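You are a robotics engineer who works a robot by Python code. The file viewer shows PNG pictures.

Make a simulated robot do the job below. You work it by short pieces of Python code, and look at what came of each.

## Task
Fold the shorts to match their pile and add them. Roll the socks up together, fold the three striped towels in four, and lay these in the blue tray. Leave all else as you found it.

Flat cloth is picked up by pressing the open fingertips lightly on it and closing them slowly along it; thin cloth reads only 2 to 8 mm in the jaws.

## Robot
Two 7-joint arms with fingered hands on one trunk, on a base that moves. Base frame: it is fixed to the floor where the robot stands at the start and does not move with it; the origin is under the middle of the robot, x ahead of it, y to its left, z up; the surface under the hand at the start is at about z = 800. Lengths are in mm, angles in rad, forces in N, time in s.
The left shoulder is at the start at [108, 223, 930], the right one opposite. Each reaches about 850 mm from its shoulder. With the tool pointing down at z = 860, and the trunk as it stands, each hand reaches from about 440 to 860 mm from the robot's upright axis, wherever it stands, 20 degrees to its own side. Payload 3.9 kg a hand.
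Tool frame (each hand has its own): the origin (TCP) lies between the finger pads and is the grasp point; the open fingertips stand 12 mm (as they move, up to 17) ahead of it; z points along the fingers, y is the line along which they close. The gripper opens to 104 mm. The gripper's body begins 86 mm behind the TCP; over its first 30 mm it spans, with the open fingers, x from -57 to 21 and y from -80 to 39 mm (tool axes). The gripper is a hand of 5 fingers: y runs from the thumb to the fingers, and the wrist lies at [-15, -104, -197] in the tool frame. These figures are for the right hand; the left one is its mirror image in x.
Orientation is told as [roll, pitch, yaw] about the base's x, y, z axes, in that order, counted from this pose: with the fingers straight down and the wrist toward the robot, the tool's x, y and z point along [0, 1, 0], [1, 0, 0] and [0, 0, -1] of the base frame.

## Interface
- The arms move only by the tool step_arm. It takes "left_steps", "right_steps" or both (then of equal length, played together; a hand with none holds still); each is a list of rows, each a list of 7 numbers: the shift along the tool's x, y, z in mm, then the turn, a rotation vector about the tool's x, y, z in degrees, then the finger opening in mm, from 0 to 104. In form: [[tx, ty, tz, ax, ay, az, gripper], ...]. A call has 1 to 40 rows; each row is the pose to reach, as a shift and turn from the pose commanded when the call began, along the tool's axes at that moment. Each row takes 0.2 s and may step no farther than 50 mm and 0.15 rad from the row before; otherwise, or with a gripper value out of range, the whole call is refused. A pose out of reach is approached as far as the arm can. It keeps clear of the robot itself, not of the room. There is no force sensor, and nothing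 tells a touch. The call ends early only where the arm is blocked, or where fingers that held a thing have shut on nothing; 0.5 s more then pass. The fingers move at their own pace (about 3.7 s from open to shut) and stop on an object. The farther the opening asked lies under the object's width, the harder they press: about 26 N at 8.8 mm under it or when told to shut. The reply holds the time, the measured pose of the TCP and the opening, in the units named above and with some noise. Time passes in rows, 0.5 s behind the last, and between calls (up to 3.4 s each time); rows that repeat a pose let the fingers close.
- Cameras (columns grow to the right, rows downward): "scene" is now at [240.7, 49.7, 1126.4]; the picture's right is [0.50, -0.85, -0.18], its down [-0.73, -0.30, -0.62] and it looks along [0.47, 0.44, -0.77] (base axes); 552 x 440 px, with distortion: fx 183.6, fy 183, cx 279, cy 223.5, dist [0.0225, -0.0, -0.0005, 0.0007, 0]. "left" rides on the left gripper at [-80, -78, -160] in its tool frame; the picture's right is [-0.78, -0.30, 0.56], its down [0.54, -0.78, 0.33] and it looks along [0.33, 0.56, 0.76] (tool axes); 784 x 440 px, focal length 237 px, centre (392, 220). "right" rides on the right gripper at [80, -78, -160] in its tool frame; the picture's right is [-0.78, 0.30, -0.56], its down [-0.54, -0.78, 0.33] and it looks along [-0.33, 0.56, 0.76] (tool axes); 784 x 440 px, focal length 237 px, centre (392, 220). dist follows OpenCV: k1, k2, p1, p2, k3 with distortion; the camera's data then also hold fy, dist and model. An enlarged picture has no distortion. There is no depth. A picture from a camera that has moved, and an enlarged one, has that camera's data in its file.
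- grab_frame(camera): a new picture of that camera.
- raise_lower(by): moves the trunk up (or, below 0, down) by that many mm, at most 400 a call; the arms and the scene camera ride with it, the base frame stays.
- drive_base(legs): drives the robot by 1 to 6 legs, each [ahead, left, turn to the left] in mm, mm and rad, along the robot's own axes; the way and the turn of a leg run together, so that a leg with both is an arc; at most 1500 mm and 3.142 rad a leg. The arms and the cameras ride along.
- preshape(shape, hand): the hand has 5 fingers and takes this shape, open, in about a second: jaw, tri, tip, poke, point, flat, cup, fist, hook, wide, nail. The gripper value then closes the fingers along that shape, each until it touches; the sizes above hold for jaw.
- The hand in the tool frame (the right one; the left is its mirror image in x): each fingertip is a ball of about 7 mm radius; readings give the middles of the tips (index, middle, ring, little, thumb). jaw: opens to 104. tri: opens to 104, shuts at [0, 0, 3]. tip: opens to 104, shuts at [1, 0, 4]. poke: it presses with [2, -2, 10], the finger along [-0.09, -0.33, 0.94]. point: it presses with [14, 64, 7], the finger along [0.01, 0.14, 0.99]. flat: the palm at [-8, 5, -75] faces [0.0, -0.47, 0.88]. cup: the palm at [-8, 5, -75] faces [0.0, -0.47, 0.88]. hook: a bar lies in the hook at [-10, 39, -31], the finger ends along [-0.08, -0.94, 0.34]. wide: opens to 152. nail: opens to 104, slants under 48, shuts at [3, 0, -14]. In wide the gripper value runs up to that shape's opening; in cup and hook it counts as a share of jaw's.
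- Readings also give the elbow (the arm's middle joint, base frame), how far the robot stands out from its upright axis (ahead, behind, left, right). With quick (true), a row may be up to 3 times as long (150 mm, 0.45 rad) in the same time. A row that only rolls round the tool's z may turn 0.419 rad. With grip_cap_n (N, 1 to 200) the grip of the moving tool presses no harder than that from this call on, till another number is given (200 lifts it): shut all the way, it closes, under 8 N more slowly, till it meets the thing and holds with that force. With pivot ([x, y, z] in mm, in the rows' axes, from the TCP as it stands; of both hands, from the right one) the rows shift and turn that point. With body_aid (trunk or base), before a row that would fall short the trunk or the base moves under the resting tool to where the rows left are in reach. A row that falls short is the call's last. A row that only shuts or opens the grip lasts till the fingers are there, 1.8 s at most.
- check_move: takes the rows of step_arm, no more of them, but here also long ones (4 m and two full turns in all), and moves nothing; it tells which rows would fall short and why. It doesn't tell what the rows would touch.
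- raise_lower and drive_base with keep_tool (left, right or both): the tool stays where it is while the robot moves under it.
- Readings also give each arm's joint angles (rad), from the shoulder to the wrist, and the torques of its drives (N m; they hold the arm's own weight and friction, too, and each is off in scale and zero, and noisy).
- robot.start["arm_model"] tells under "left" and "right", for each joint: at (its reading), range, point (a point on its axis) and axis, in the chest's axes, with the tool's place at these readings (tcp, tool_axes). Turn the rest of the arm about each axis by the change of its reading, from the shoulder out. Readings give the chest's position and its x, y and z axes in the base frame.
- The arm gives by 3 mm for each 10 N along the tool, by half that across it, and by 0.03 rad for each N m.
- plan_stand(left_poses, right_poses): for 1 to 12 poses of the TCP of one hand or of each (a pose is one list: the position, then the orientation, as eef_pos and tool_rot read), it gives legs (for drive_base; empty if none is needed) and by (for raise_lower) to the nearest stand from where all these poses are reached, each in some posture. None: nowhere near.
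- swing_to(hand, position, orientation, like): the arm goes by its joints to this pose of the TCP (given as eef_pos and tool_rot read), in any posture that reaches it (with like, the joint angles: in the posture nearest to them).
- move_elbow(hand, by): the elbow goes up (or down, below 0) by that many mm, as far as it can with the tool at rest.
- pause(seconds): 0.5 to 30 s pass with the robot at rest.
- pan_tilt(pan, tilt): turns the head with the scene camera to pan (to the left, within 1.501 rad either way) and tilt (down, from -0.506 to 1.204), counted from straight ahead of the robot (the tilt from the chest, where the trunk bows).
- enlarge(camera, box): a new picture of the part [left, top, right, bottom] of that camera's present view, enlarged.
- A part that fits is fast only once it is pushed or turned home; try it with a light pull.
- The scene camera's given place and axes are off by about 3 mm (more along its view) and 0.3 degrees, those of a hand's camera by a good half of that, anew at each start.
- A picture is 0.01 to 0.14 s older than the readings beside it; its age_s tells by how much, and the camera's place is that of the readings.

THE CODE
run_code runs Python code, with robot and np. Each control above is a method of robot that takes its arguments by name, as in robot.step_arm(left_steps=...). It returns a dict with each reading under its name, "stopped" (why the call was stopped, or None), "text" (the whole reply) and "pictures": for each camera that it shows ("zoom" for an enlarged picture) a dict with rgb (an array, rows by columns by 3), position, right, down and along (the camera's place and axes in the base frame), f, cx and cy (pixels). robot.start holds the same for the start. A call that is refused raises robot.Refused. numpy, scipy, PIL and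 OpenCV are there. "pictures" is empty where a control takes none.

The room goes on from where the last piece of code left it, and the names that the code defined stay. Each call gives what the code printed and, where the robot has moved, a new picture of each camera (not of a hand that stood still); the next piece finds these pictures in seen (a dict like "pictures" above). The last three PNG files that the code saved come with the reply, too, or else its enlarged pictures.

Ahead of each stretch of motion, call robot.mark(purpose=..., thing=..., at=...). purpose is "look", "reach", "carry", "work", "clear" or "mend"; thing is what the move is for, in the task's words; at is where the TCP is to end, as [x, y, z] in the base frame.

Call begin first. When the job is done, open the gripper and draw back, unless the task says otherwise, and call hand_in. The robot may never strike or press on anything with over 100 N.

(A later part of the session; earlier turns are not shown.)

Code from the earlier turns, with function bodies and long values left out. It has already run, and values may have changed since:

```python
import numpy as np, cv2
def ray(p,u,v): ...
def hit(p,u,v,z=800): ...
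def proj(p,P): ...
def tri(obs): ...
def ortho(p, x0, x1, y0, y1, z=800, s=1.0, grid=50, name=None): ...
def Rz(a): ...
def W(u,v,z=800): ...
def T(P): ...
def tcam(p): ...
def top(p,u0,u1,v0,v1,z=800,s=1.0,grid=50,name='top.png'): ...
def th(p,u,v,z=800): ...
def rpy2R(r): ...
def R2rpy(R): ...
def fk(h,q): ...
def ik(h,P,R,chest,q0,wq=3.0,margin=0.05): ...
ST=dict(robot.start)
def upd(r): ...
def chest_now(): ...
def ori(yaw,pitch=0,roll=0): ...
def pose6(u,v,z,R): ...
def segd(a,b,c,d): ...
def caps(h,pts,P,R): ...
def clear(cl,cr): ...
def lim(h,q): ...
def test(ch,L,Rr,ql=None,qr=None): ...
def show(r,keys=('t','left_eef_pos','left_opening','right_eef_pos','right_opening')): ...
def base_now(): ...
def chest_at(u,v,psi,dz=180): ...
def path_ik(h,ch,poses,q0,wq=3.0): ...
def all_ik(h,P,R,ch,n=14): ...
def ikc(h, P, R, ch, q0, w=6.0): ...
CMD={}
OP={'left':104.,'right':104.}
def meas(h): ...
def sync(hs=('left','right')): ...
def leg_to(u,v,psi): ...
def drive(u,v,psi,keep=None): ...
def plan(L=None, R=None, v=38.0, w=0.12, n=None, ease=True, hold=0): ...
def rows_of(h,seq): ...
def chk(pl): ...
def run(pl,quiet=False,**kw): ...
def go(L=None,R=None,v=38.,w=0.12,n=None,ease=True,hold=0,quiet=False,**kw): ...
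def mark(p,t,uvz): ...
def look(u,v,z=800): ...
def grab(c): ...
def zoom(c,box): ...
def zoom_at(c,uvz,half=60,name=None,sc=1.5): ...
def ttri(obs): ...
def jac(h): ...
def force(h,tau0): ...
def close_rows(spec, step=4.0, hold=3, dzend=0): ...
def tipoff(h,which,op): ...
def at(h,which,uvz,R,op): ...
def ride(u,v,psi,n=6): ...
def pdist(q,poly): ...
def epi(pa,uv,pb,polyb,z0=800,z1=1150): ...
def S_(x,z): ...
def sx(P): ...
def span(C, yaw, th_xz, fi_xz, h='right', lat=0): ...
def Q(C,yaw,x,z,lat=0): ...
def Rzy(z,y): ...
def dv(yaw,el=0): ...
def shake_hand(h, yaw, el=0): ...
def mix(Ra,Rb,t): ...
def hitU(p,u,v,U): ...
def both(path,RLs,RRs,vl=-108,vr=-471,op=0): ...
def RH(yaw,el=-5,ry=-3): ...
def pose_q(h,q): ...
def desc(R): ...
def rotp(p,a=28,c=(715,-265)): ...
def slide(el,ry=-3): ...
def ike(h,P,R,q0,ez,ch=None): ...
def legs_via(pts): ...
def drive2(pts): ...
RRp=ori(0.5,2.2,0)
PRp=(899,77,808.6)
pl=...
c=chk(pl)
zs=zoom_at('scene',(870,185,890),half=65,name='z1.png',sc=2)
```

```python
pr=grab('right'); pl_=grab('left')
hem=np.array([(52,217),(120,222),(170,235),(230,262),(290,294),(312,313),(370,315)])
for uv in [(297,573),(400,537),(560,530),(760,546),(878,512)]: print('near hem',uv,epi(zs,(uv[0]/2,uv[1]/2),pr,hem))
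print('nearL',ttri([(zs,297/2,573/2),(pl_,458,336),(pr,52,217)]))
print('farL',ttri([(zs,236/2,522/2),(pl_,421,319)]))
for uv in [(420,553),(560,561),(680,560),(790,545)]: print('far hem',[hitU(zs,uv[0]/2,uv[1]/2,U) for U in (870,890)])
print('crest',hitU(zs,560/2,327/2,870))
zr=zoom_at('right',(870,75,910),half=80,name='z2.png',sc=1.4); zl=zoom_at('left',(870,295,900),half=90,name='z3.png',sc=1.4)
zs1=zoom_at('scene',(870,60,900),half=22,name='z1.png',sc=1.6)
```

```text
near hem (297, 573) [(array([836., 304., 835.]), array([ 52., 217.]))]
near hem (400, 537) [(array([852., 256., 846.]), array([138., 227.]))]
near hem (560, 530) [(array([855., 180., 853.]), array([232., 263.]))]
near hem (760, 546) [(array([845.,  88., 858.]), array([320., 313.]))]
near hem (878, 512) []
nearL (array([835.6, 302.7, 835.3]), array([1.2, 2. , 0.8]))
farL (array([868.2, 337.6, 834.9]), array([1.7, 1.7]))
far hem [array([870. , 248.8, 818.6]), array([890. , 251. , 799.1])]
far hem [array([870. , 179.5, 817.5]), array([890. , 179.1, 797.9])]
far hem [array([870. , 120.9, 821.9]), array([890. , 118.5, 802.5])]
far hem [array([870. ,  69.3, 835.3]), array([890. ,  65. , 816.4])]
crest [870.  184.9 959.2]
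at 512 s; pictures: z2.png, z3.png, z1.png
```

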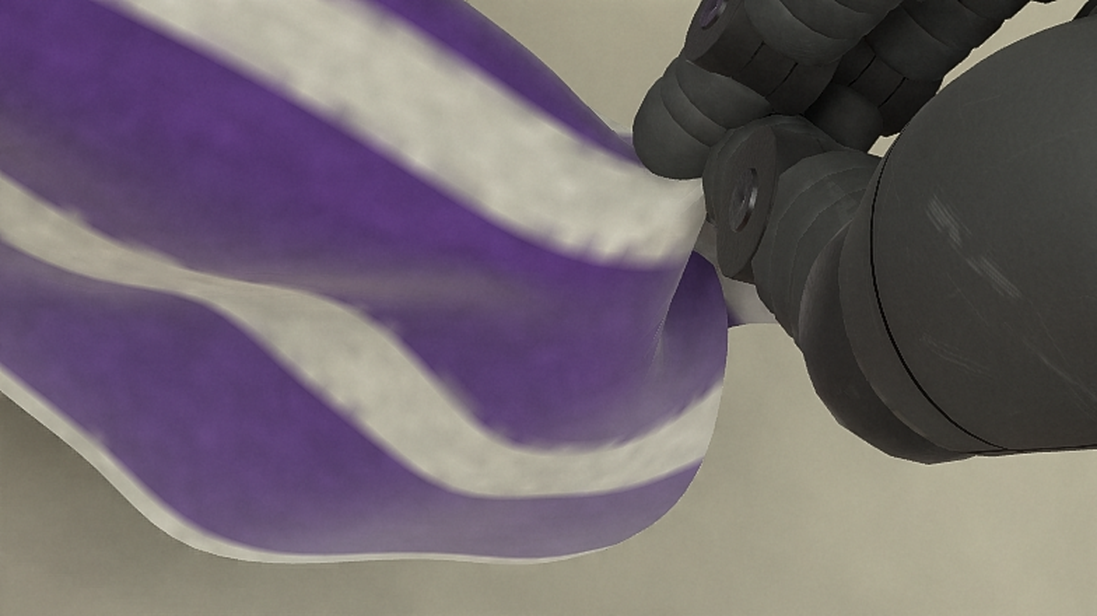

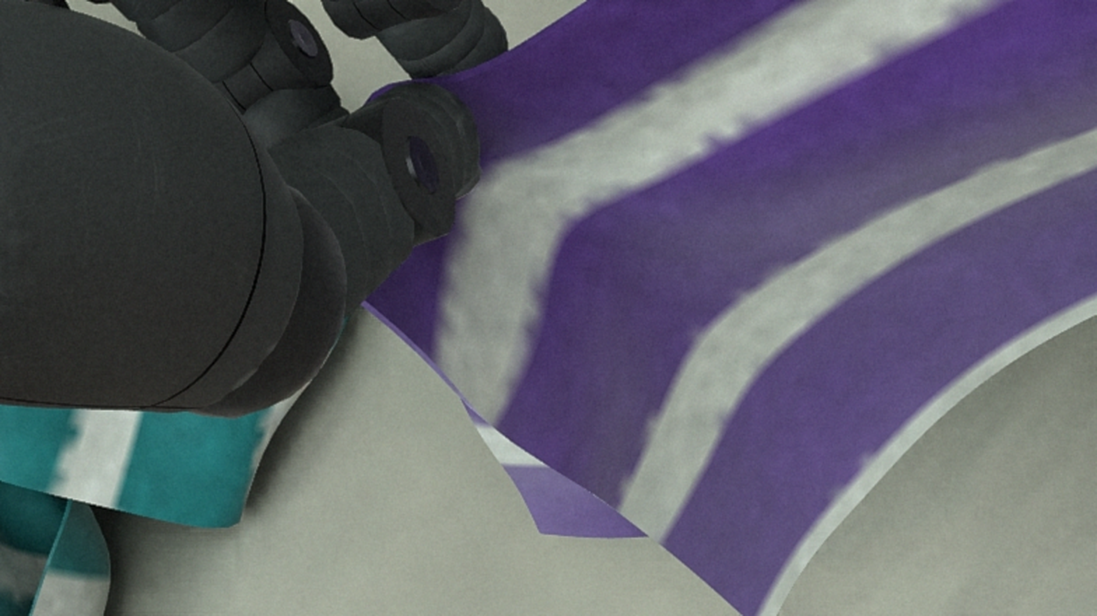

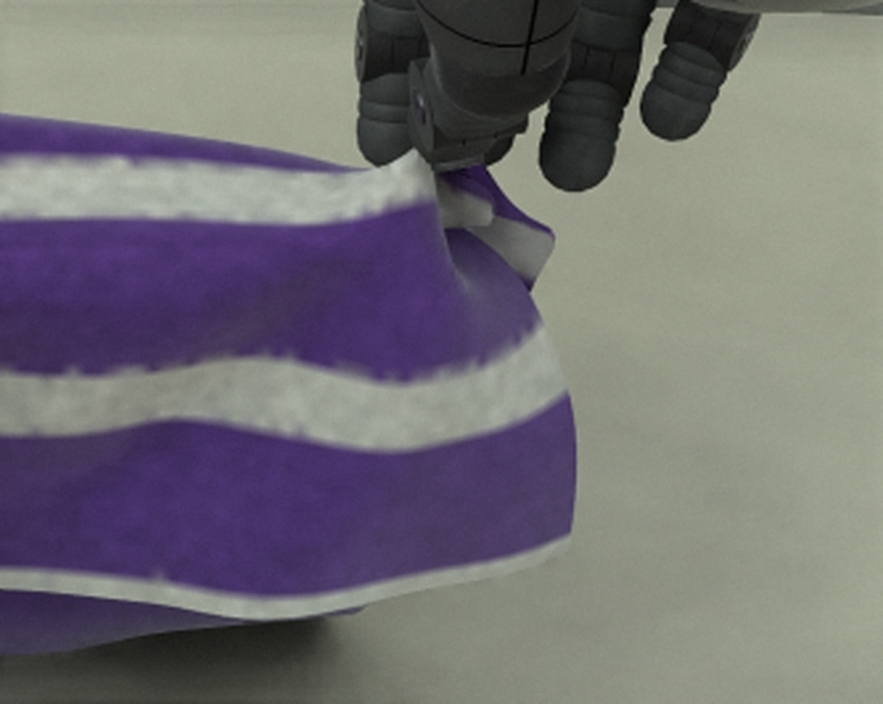

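```python
mark('work','purple striped towel',(690,295,826))
path=[(825,936,13),(780,908,17),(740,872,22),(710,842,27),(690,826,30)]
pl=plan(L=[((u,295,z),ori(0,p,-3),0) for u,z,p in path],R=[((u,74,z),ori(0,p,3),0) for u,z,p in path],v=18)
c=chk(pl)
if 'short' not in c['text']: run(pl)
zs=zoom_at('scene',(760,185,810),half=70,name='z1.png',sc=2)
top(zs,620,920,0,380,z=805,s=2.2,grid=50,name='top.png')
```

```text
CHECK: every row is in reach
left fingertips at the last pose, as now bent (base frame): [[539.0, 532.0, 828.0], [524.0, 552.0, 826.0], [515.0, 566.0, 826.0], [506.0, 578.0, 837.0], [525.0, 535.0, 827.0]]
right fingertips at the last pose, as now bent (base frame): [[613.0, 342.0, 826.0], [624.0, 329.0, 825.0], [621.0, 311.0, 825.0], [623.0, 294.0, 836.0], [613.0, 332.0, 830.0]]
t=515.4 | L [690.6 293.7 827.4] op 1.9 | R [690.4  75.3 826.8] op 0.4
    left meas-cmd [ 0.6 -1.3  1.4] rot [-0.2 -0.1 -0.2] q [0.88, 0.728, -1.41, 2.117, -0.251, -1.304, 1.531] elbow [416.1 610.5 964. ]
    right meas-cmd [0.4 1.3 0.8] rot [0.3 0.4 0.4] q [1.536, 0.613, -2.182, 2.126, -0.094, -1.419, 2.112] elbow [ 509.2 -213.  1099. ]
at 515 s; pictures: scene, right, left, z1.png, top.png
```

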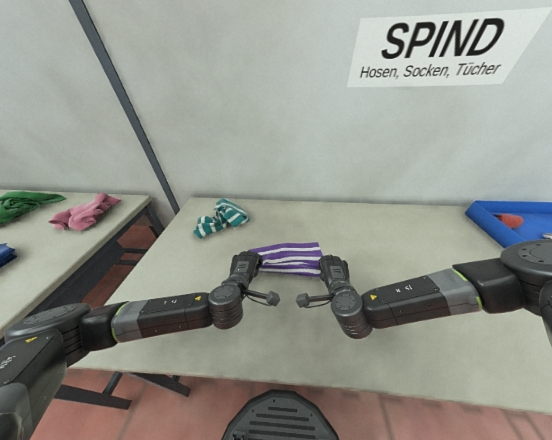

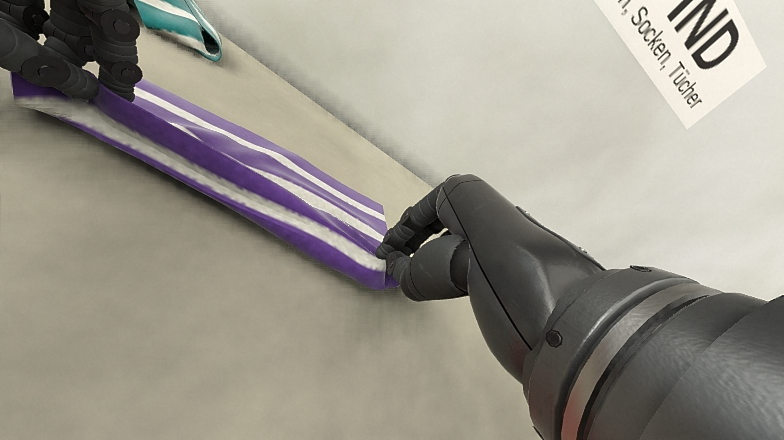

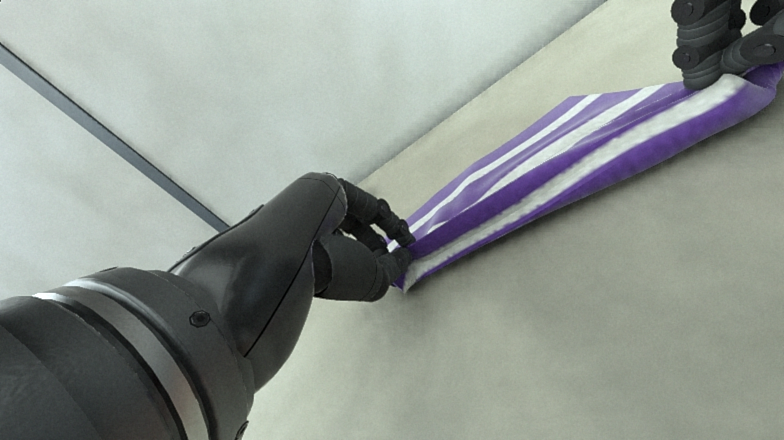

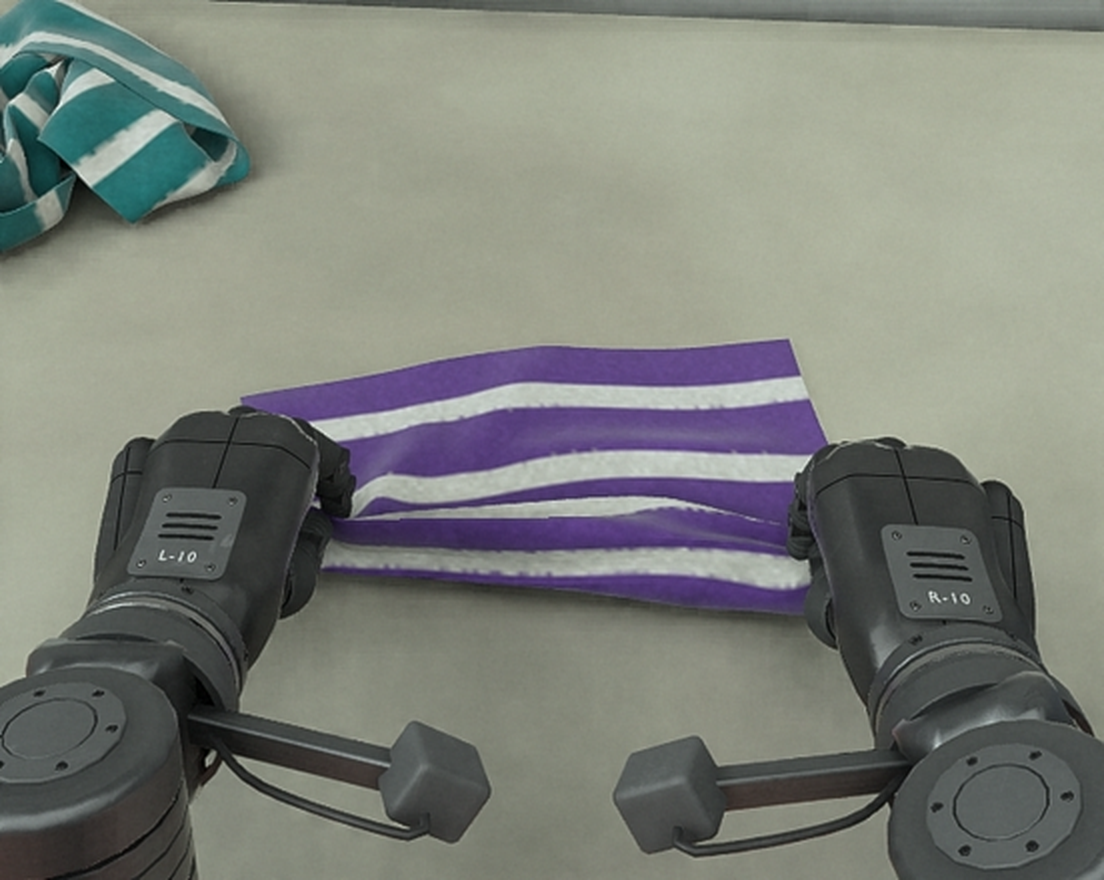

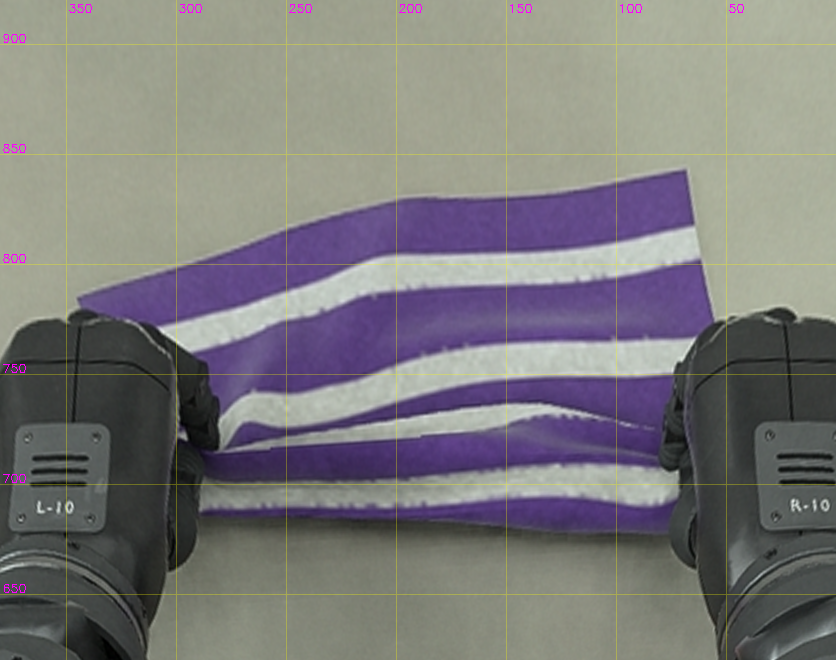

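```python
mark('clear','purple striped towel',(690,300,920))
RLo=ori(0,30,-3); RRo=ori(0,30,3)
tl=T(CMD['left'][0])+T(RLo@tipoff('left','thumb',2)); tr=T(CMD['right'][0])+T(RRo@tipoff('right','thumb',2))
offs=[([-3,0,-3],22),([-10,0,-5],46),([-42,0,-4],52)]
run(plan(L=[at('left','thumb',tl+o,RLo,op) for o,op in offs],R=[at('right','thumb',tr+o,RRo,op) for o,op in offs],v=5.5,ease=False),quiet=True)
pl=plan(L=[((672,305,885),ori(0,22,-3),50),((700,345,935),ori(0,8,0),42)],R=[((675,68,885),ori(0,22,3),50),((770,55,915),ori(8,6,0),40)],v=22)
c=chk(pl)
if 'short' not in c['text']: run(pl)
zs=zoom_at('scene',(760,185,810),half=70,name='z1.png',sc=2)
top(zs,620,920,0,380,z=805,s=2.2,grid=50,name='top.png')
```

```text
CHECK: every row is in reach
left fingertips at the last pose, as now bent (base frame): [[545.0, 596.0, 935.0], [538.0, 612.0, 935.0], [531.0, 627.0, 939.0], [526.0, 640.0, 951.0], [482.0, 576.0, 927.0]]
right fingertips at the last pose, as now bent (base frame): [[714.0, 371.0, 914.0], [723.0, 356.0, 914.0], [732.0, 341.0, 917.0], [740.0, 329.0, 930.0], [660.0, 331.0, 908.0]]
t=519.7 | L [699.7 344.3 935.1] op 41.6 | R [770.7  54.8 915.1] op 40.1
    left meas-cmd [-0.3 -0.7  0.1] rot [ 0.1 -0.2 -0.1] q [1.222, 0.803, -1.152, 2.129, 0.646, -1.51, 1.161] elbow [ 450.6  630.6 1048. ]
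    right meas-cmd [ 0.7 -0.2  0.1] rot [ 0.1 -0.  -0.1] q [1.915, 0.649, -2.058, 1.813, 0.922, -0.895, 1.372] elbow [ 499.1 -221.7 1204. ]
at 520 s; pictures: scene, right, left, z1.png, top.png
```

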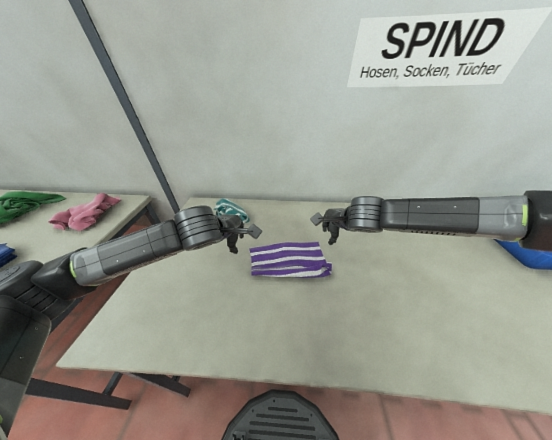

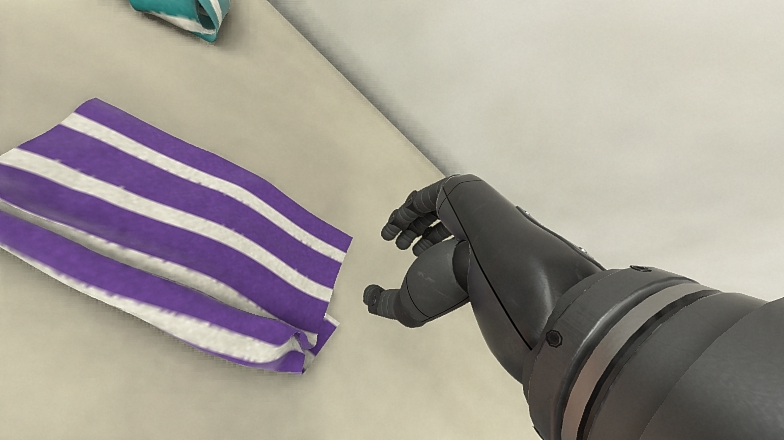

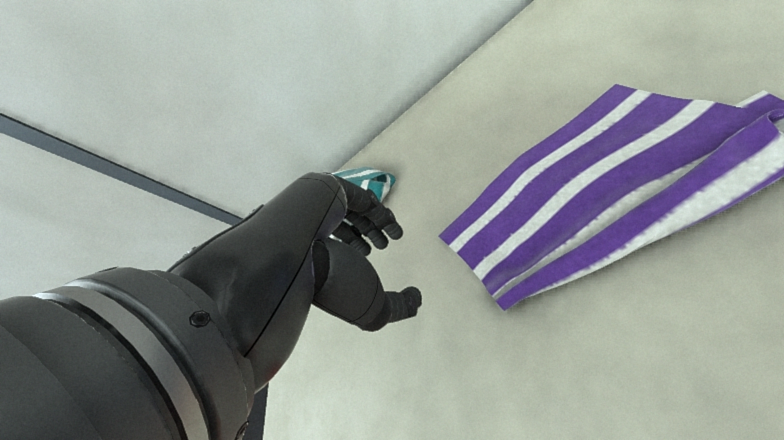

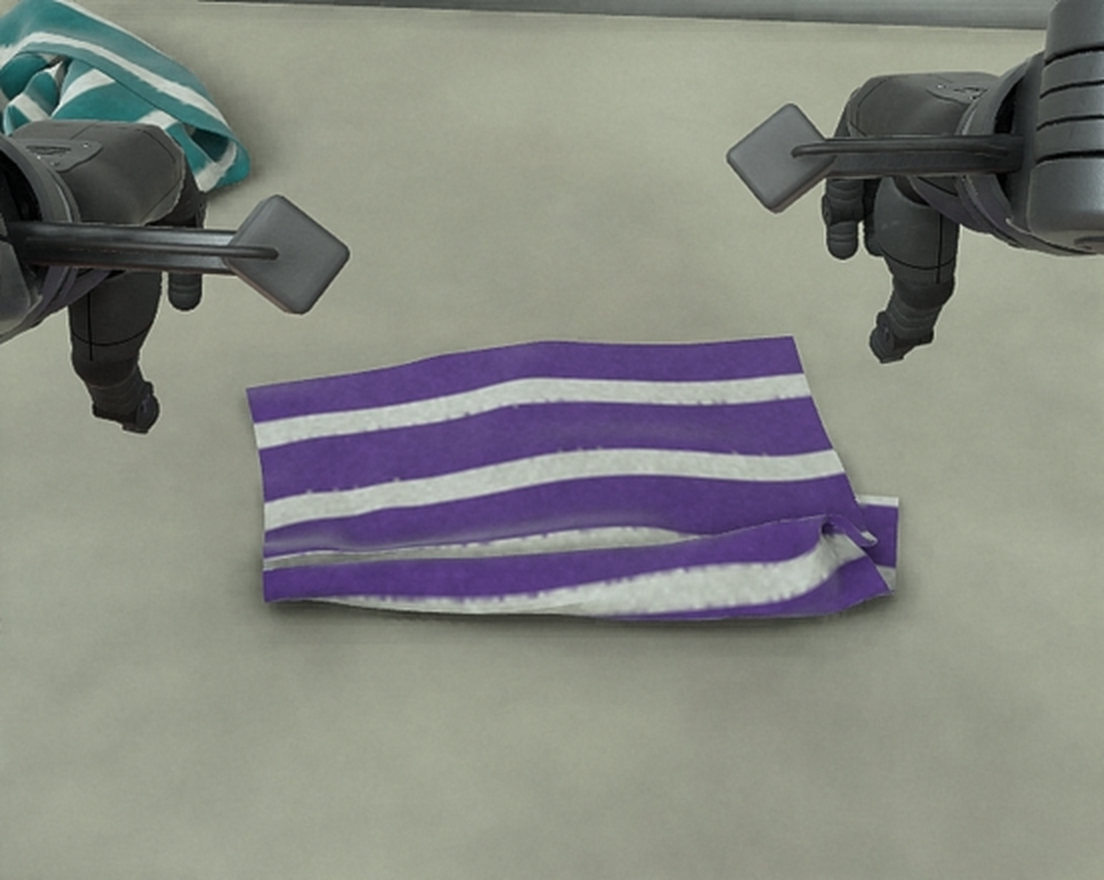

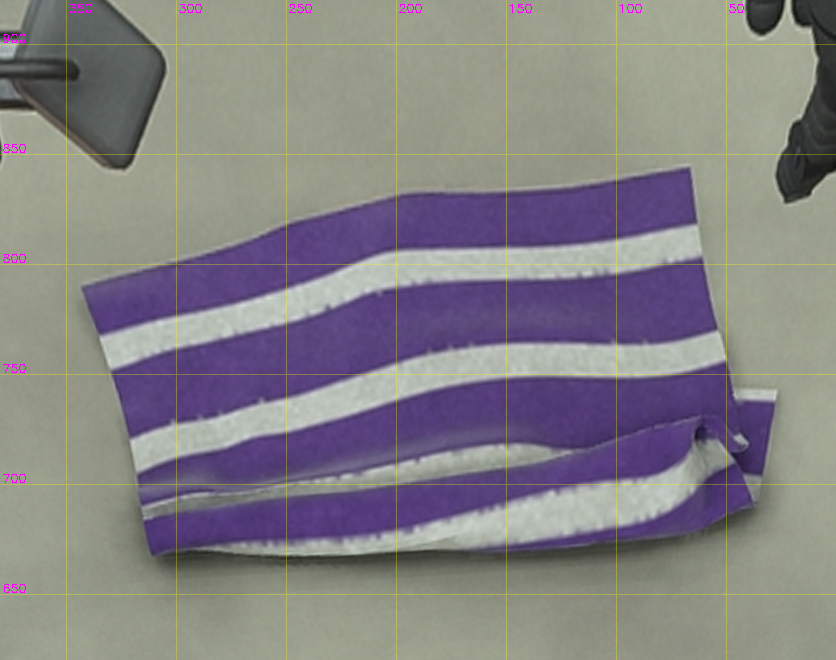

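```python
RLp=ori(14,1.5); RRp=ori(9,1.5); PLp=(757,321.5,808.6); PRp=(805,75,808.6)
mark('mend','purple striped towel',PRp)
pl=plan(L=[((752,323,860),RLp,40),((757,321.5,822),RLp,40)],R=[((803,73,860),RRp,40),((805,75,822),RRp,40)],v=24,w=0.1)
c=chk(pl)
if 'short' not in c['text']:
    run(pl,quiet=True)
    go(L=[(PLp,RLp,40)],R=[(PRp,RRp,40)],v=6,ease=False)
    zl=zoom_at('left',PLp,half=110,name='z1.png',sc=1.1)
    run(close_rows({'left':(PLp,PLp,RLp),'right':(PRp,PRp,RRp)},step=4,hold=3))
zr=zoom_at('right',PRp,half=100,name='z2.png',sc=1.3); zl=zoom_at('left',PLp,half=100,name='z3.png',sc=1.3)
```

```text
CHECK: every row is in reach
left fingertips at the last pose, as now bent (base frame): [[599.0, 601.0, 818.0], [589.0, 615.0, 818.0], [580.0, 629.0, 823.0], [572.0, 642.0, 835.0], [550.0, 572.0, 818.0]]
right fingertips at the last pose, as now bent (base frame): [[733.0, 400.0, 818.0], [742.0, 385.0, 818.0], [752.0, 371.0, 822.0], [761.0, 360.0, 834.0], [690.0, 366.0, 818.0]]
t=522.7 | L [757.2 320.4 812.8] op 39.9 | R [804.8  74.6 813.1] op 40.3
    left meas-cmd [ 0.2 -1.1  4.2] rot [ 0.2  0.1 -0. ] q [1.105, 0.543, -1.258, 1.689, 0.476, -1.454, 1.311] elbow [481.2 561.4 997. ]
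    right meas-cmd [-0.2 -0.4  4.5] rot [ 0.2 -0.  -0.1] q [1.703, 0.469, -2.1, 1.492, 0.925, -0.74, 1.318] elbow [ 534.7 -170.5 1149. ]
t=528.1 | L [757.5 319.9 812.3] op 1.7 | R [806.2  74.8 812. ] op 0.0
    left meas-cmd [ 0.5 -1.6  3.7] rot [ 0.1 -0.4 -0.1] q [1.101, 0.546, -1.258, 1.695, 0.468, -1.449, 1.316] elbow [480.2 561.8 996. ]
    right meas-cmd [ 1.2 -0.2  3.4] rot [ 0.2 -0.1 -0.1] q [1.702, 0.468, -2.098, 1.489, 0.923, -0.737, 1.318] elbow [ 535.1 -169.6 1148. ]
at 529 s; pictures: scene, right, left, z1.png, z2.png, z3.png
```

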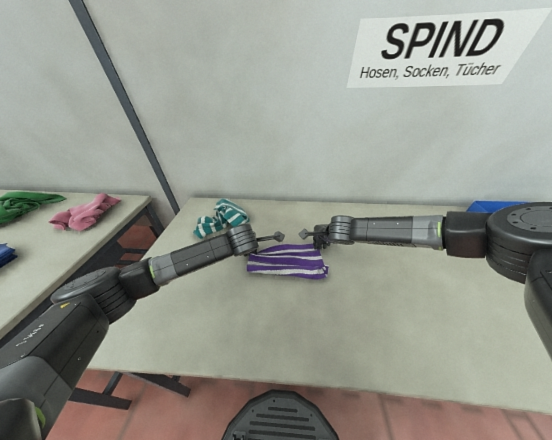

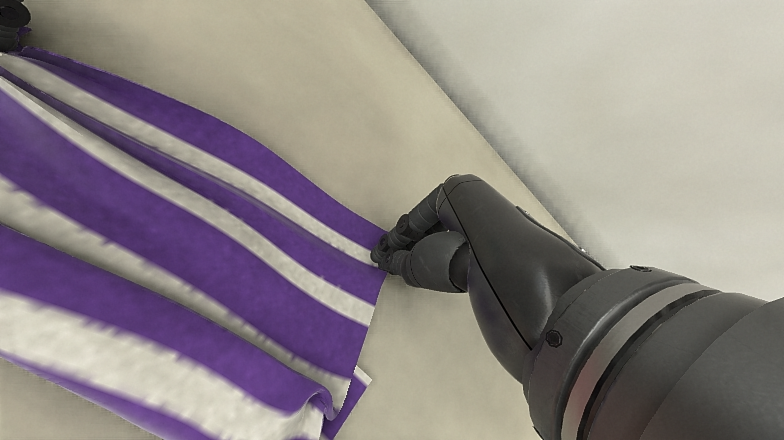

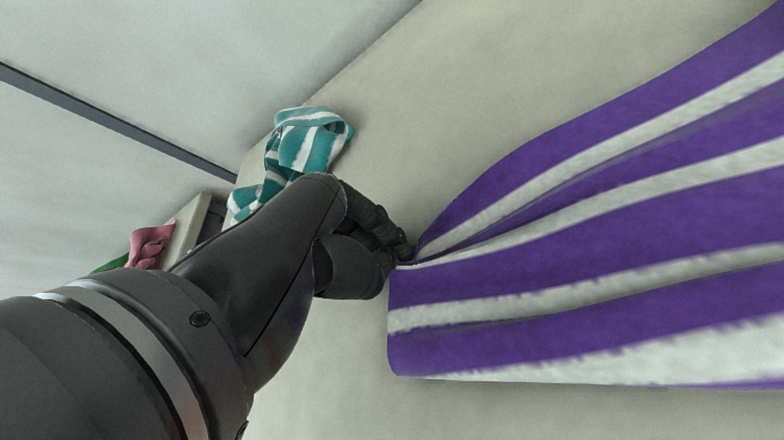

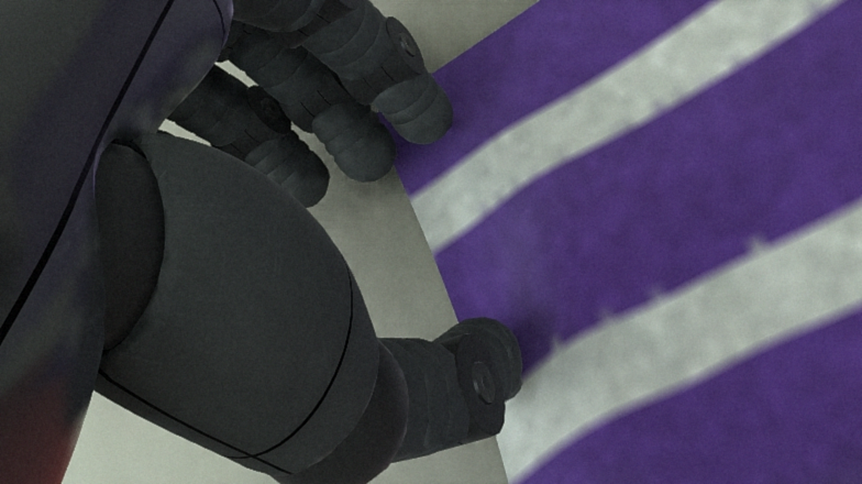

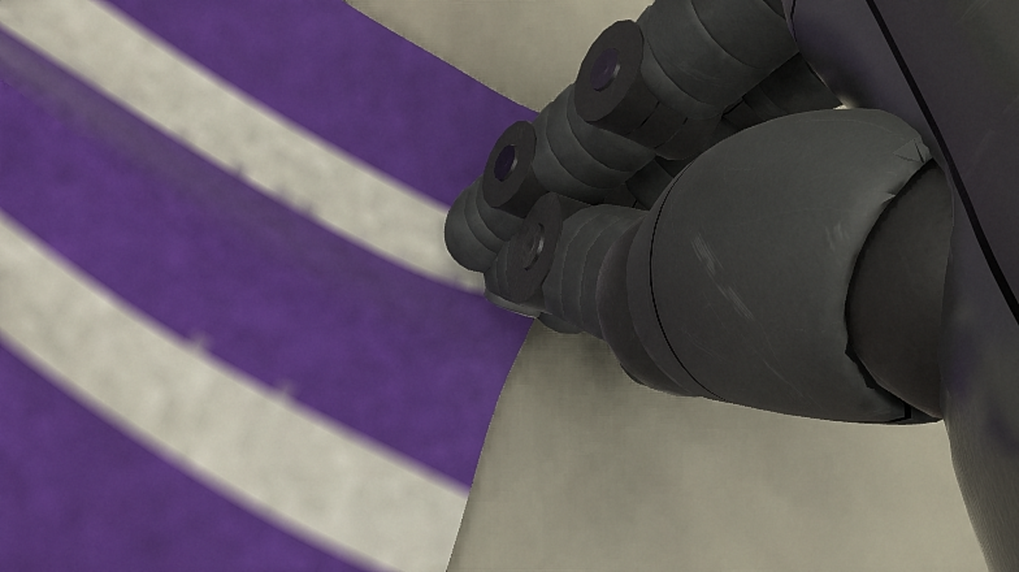

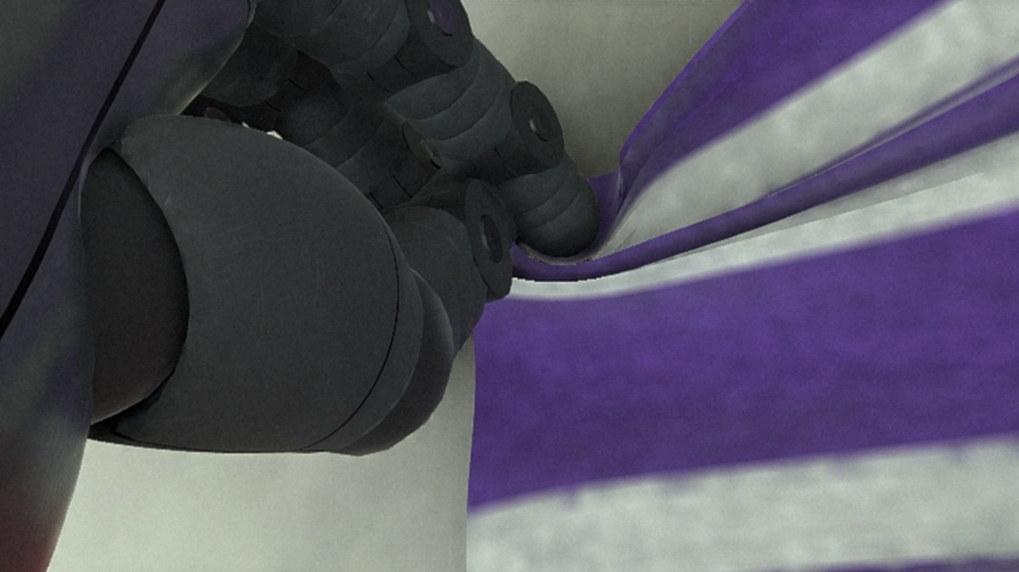

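```python
mark('mend','purple striped towel',(806,87,809))
RRp=ori(-16,1.5); PRp=(805,87,808.8)
go(R=[((806,76,822),ori(5,1.5),10),((805,86,826),ori(-13,1.5),42),((805,87,819),RRp,44),(PRp,RRp,44)],v=6,w=0.07,ease=False,hold=1)
z0=zoom_at('right',PRp,half=110,name='z1.png',sc=1.2)
def part_close(h,P,R,o1,step=4.):
    n=max(1,int(np.ceil((OP[h]-o1)/step))); return run({h:[(W(*P),R,OP[h]+(o1-OP[h])*i/n) for i in range(1,n+1)]})
part_close('right',PRp,RRp,22)
z1=zoom_at('right',PRp,half=110,name='z2.png',sc=1.2)
```

```text
t=531.4 | L [756.5 321.1 809.1] op 0.0 | R [805.8  87.2 812.6] op 43.0
    right meas-cmd [0.8 0.2 3.8] rot [ 0.3  0.2 -0.2] q [1.67, 0.339, -2.046, 1.44, 0.916, -1.089, 1.719] elbow [ 549.9 -129.2 1139. ]
t: 533.9
left_eef_pos: [573.5, 589.4, 809.1]
left_tool_rot: [0.002, -0.028, 0.642]
left_opening: 0.0
left_shape: jaw
left_fingertips: [[-8.6, -4.2, 0.1], [11.0, 2.7, 1.2], [27.6, 0.9, 0.0], [43.3, 3.4, -12.0], [-0.3, 16.7, -6.8]]
left_joint angles: [1.1, 0.546, -1.26, 1.695, 0.469, -1.452, 1.316]
left_joint torques: [13.65, 1.49, 5.71, 2.5, -0.69, 0.16, -0.03]
left_elbow: [225.0, 704.0, 995.0]
right_eef_pos: [709.6, 393.4, 813.1]
right_tool_rot: [0.005, -0.026, 0.115]
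right_opening: 27.7
right_shape: jaw
right_fingertips: [[6.5, 19.8, 3.9], [-11.0, 19.1, 3.9], [-27.9, 20.4, 0.5], [-42.9, 21.9, -12.0], [-0.4, -23.0, 2.8]]
right_joint angles: [1.672, 0.339, -2.044, 1.442, 0.913, -1.091, 1.721]
right_joint torques: [15.27, -0.13, 4.71, -1.21, -0.22, -0.13, 0.06]
right_elbow: [557.0, 94.0, 1139.0]
right joints allow a turn about the tool's z of: [1.396, -0.873]
trunk travel left (down, up): [-255.0, 136.0]
robot x, y, heading: [119.0, 247.7, 0.406]
stands out: [660.0, 390.0, 450.0, 390.0]
chest position: [107.7, 243.4, 1140.3]
chest axes: [[0.9159, 0.3953, -0.0695], [-0.3963, 0.9181, -0.0003], [0.0637, 0.0278, 0.9976]]
head pan, tilt: [0.059, 0.649]
stopped in row 5 (left hand): the held thing left the tool; the commanded pose is now the measured one
at 534 s; pictures: scene, right, left, z1.png, z2.png
```

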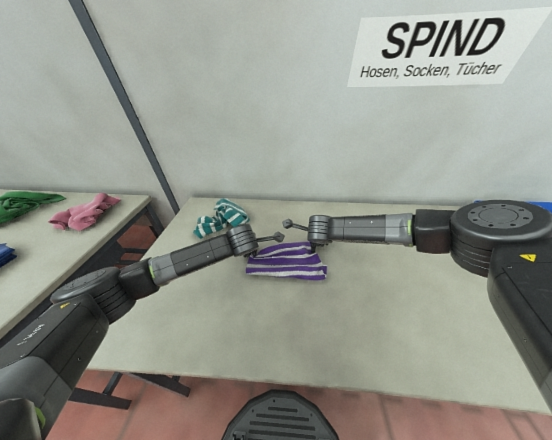

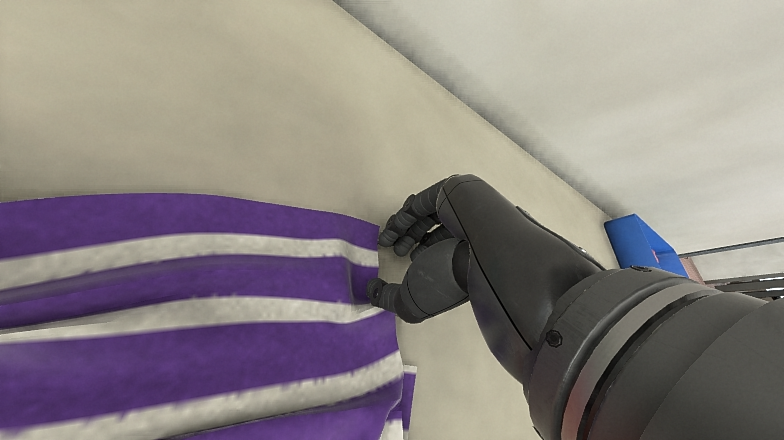

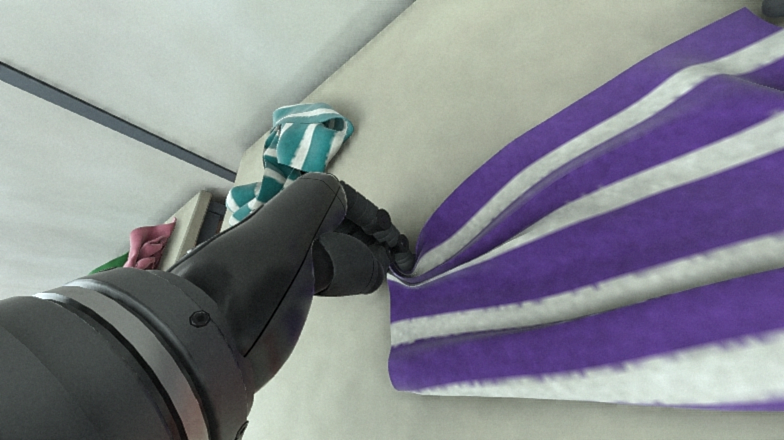

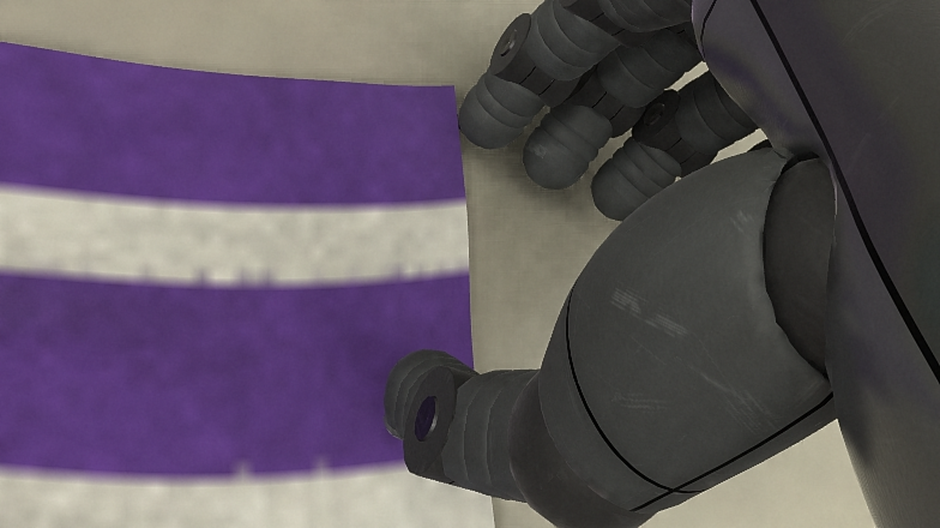

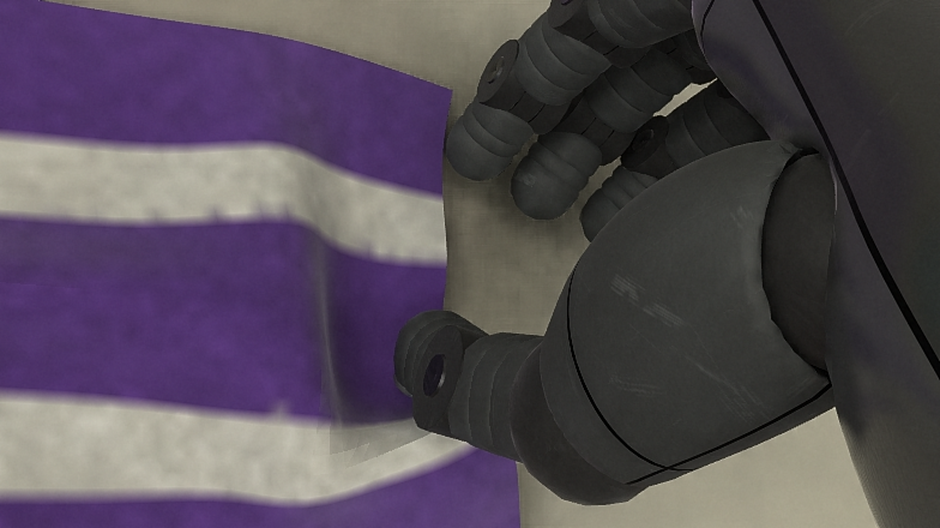

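```python
sync(); OP['left']=0.; OP['right']=28.
mark('mend','purple striped towel',(745,335,880))
pl_l=T(CMD['left'][0]); pl_r=T(CMD['right'][0])
go(L=[(tuple(pl_l+[0,2,8]),None,20),(tuple(pl_l+[-3,6,16]),None,40),((745,340,880),ori(10,1.5),44)],R=[(tuple(pl_r+[0,0,8]),None,34),(tuple(pl_r+[0,0,22]),None,40),((795,85,880),ori(0,1.5),44)],v=9,ease=False)
zs=zoom_at('scene',(760,205,810),half=60,name='z1.png',sc=2)
pl_=grab('left'); pr=grab('right')
top(pl_,640,880,160,400,z=803,s=3,grid=20,name='topl.png'); top(pr,640,880,20,260,z=803,s=3,grid=20,name='topr.png')
```

```text
t=536.3 | L [744.2 339.5 880.2] op 29.6 | R [794.8  84.4 877.9] op 43.5
    left meas-cmd [-0.8 -0.5  0.2] rot [-0.   0.  -0.1] q [1.18, 0.644, -1.175, 1.843, 0.609, -1.532, 1.204] elbow [ 475.7  589.7 1024. ]
    right meas-cmd [-0.2 -0.6 -2.1] rot [ 0.1 -0.2  0.1] q [1.808, 0.475, -2.019, 1.606, 0.99, -0.977, 1.431] elbow [ 531.2 -171.2 1180. ]
at 536 s; pictures: scene, right, left, z1.png, topl.png, topr.png
```

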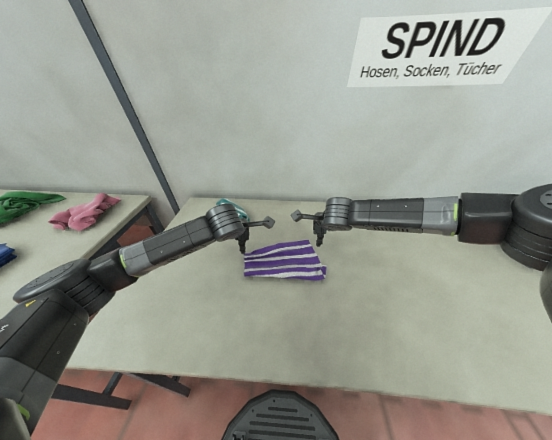

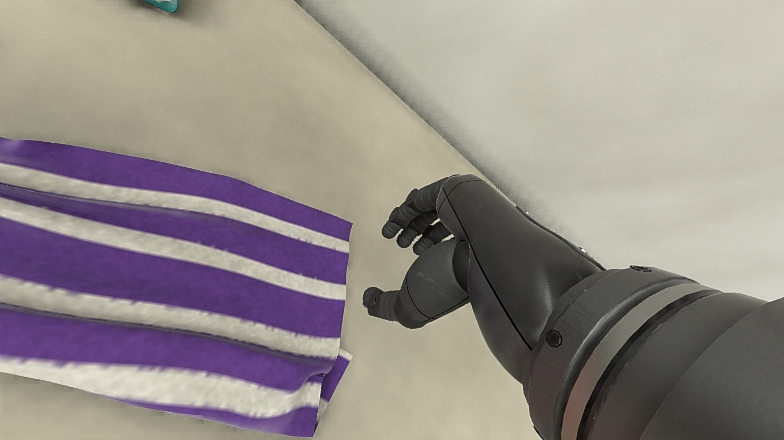

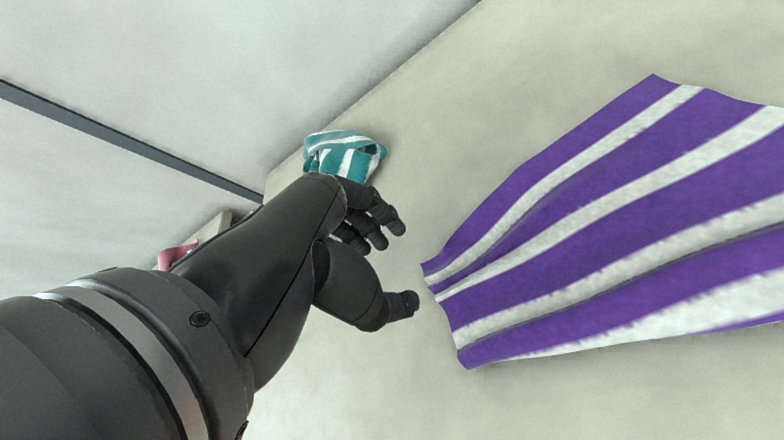

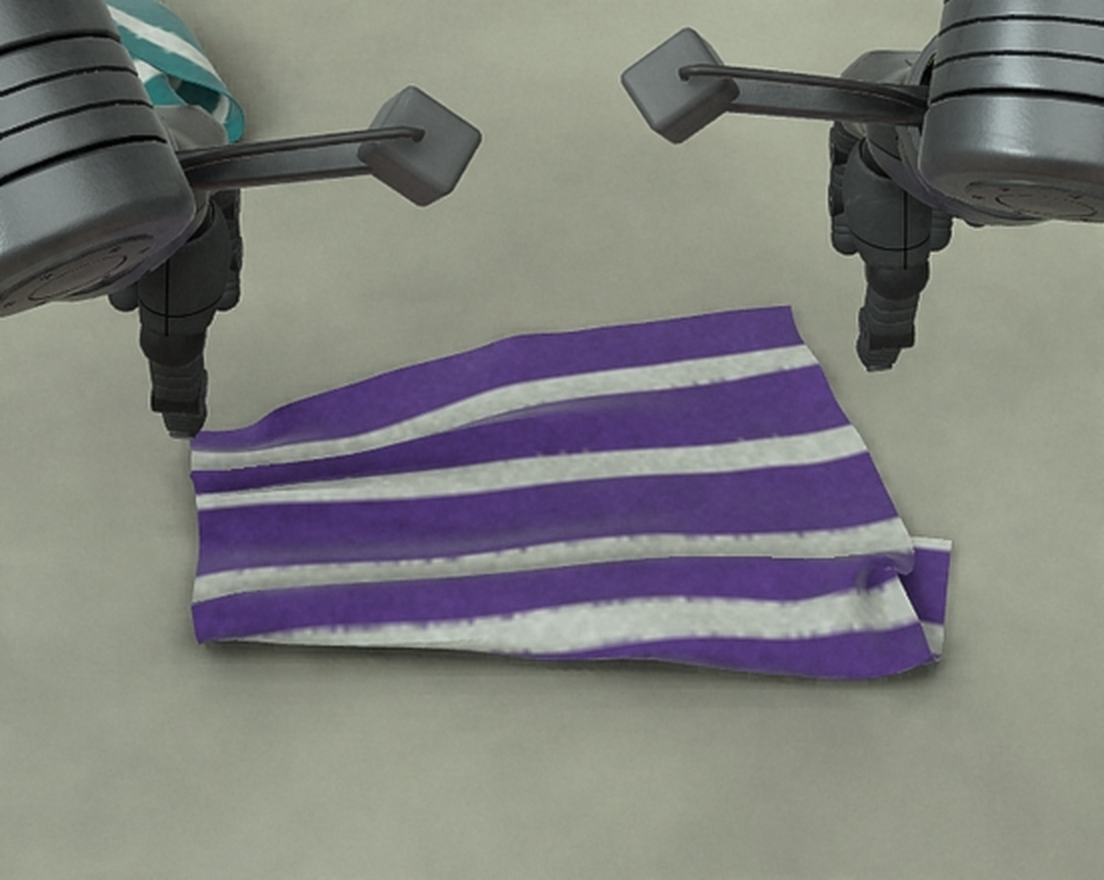

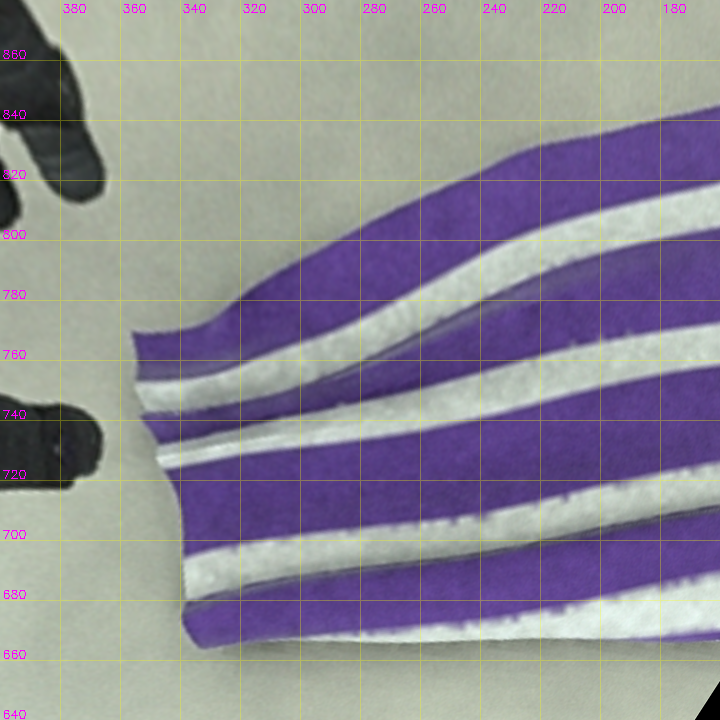

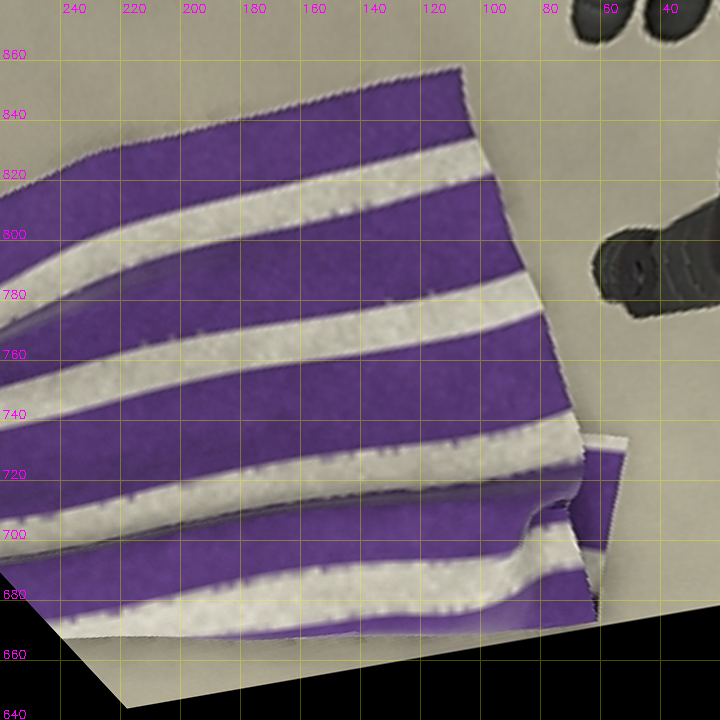

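```python
zl=zoom_at('left',(740,335,808),half=55,name='z2.png',sc=1.6)
zs=zoom_at('scene',(740,325,808),half=18,name='z1.png',sc=2)
```

```text
at 536 s; pictures: z2.png, z1.png
```

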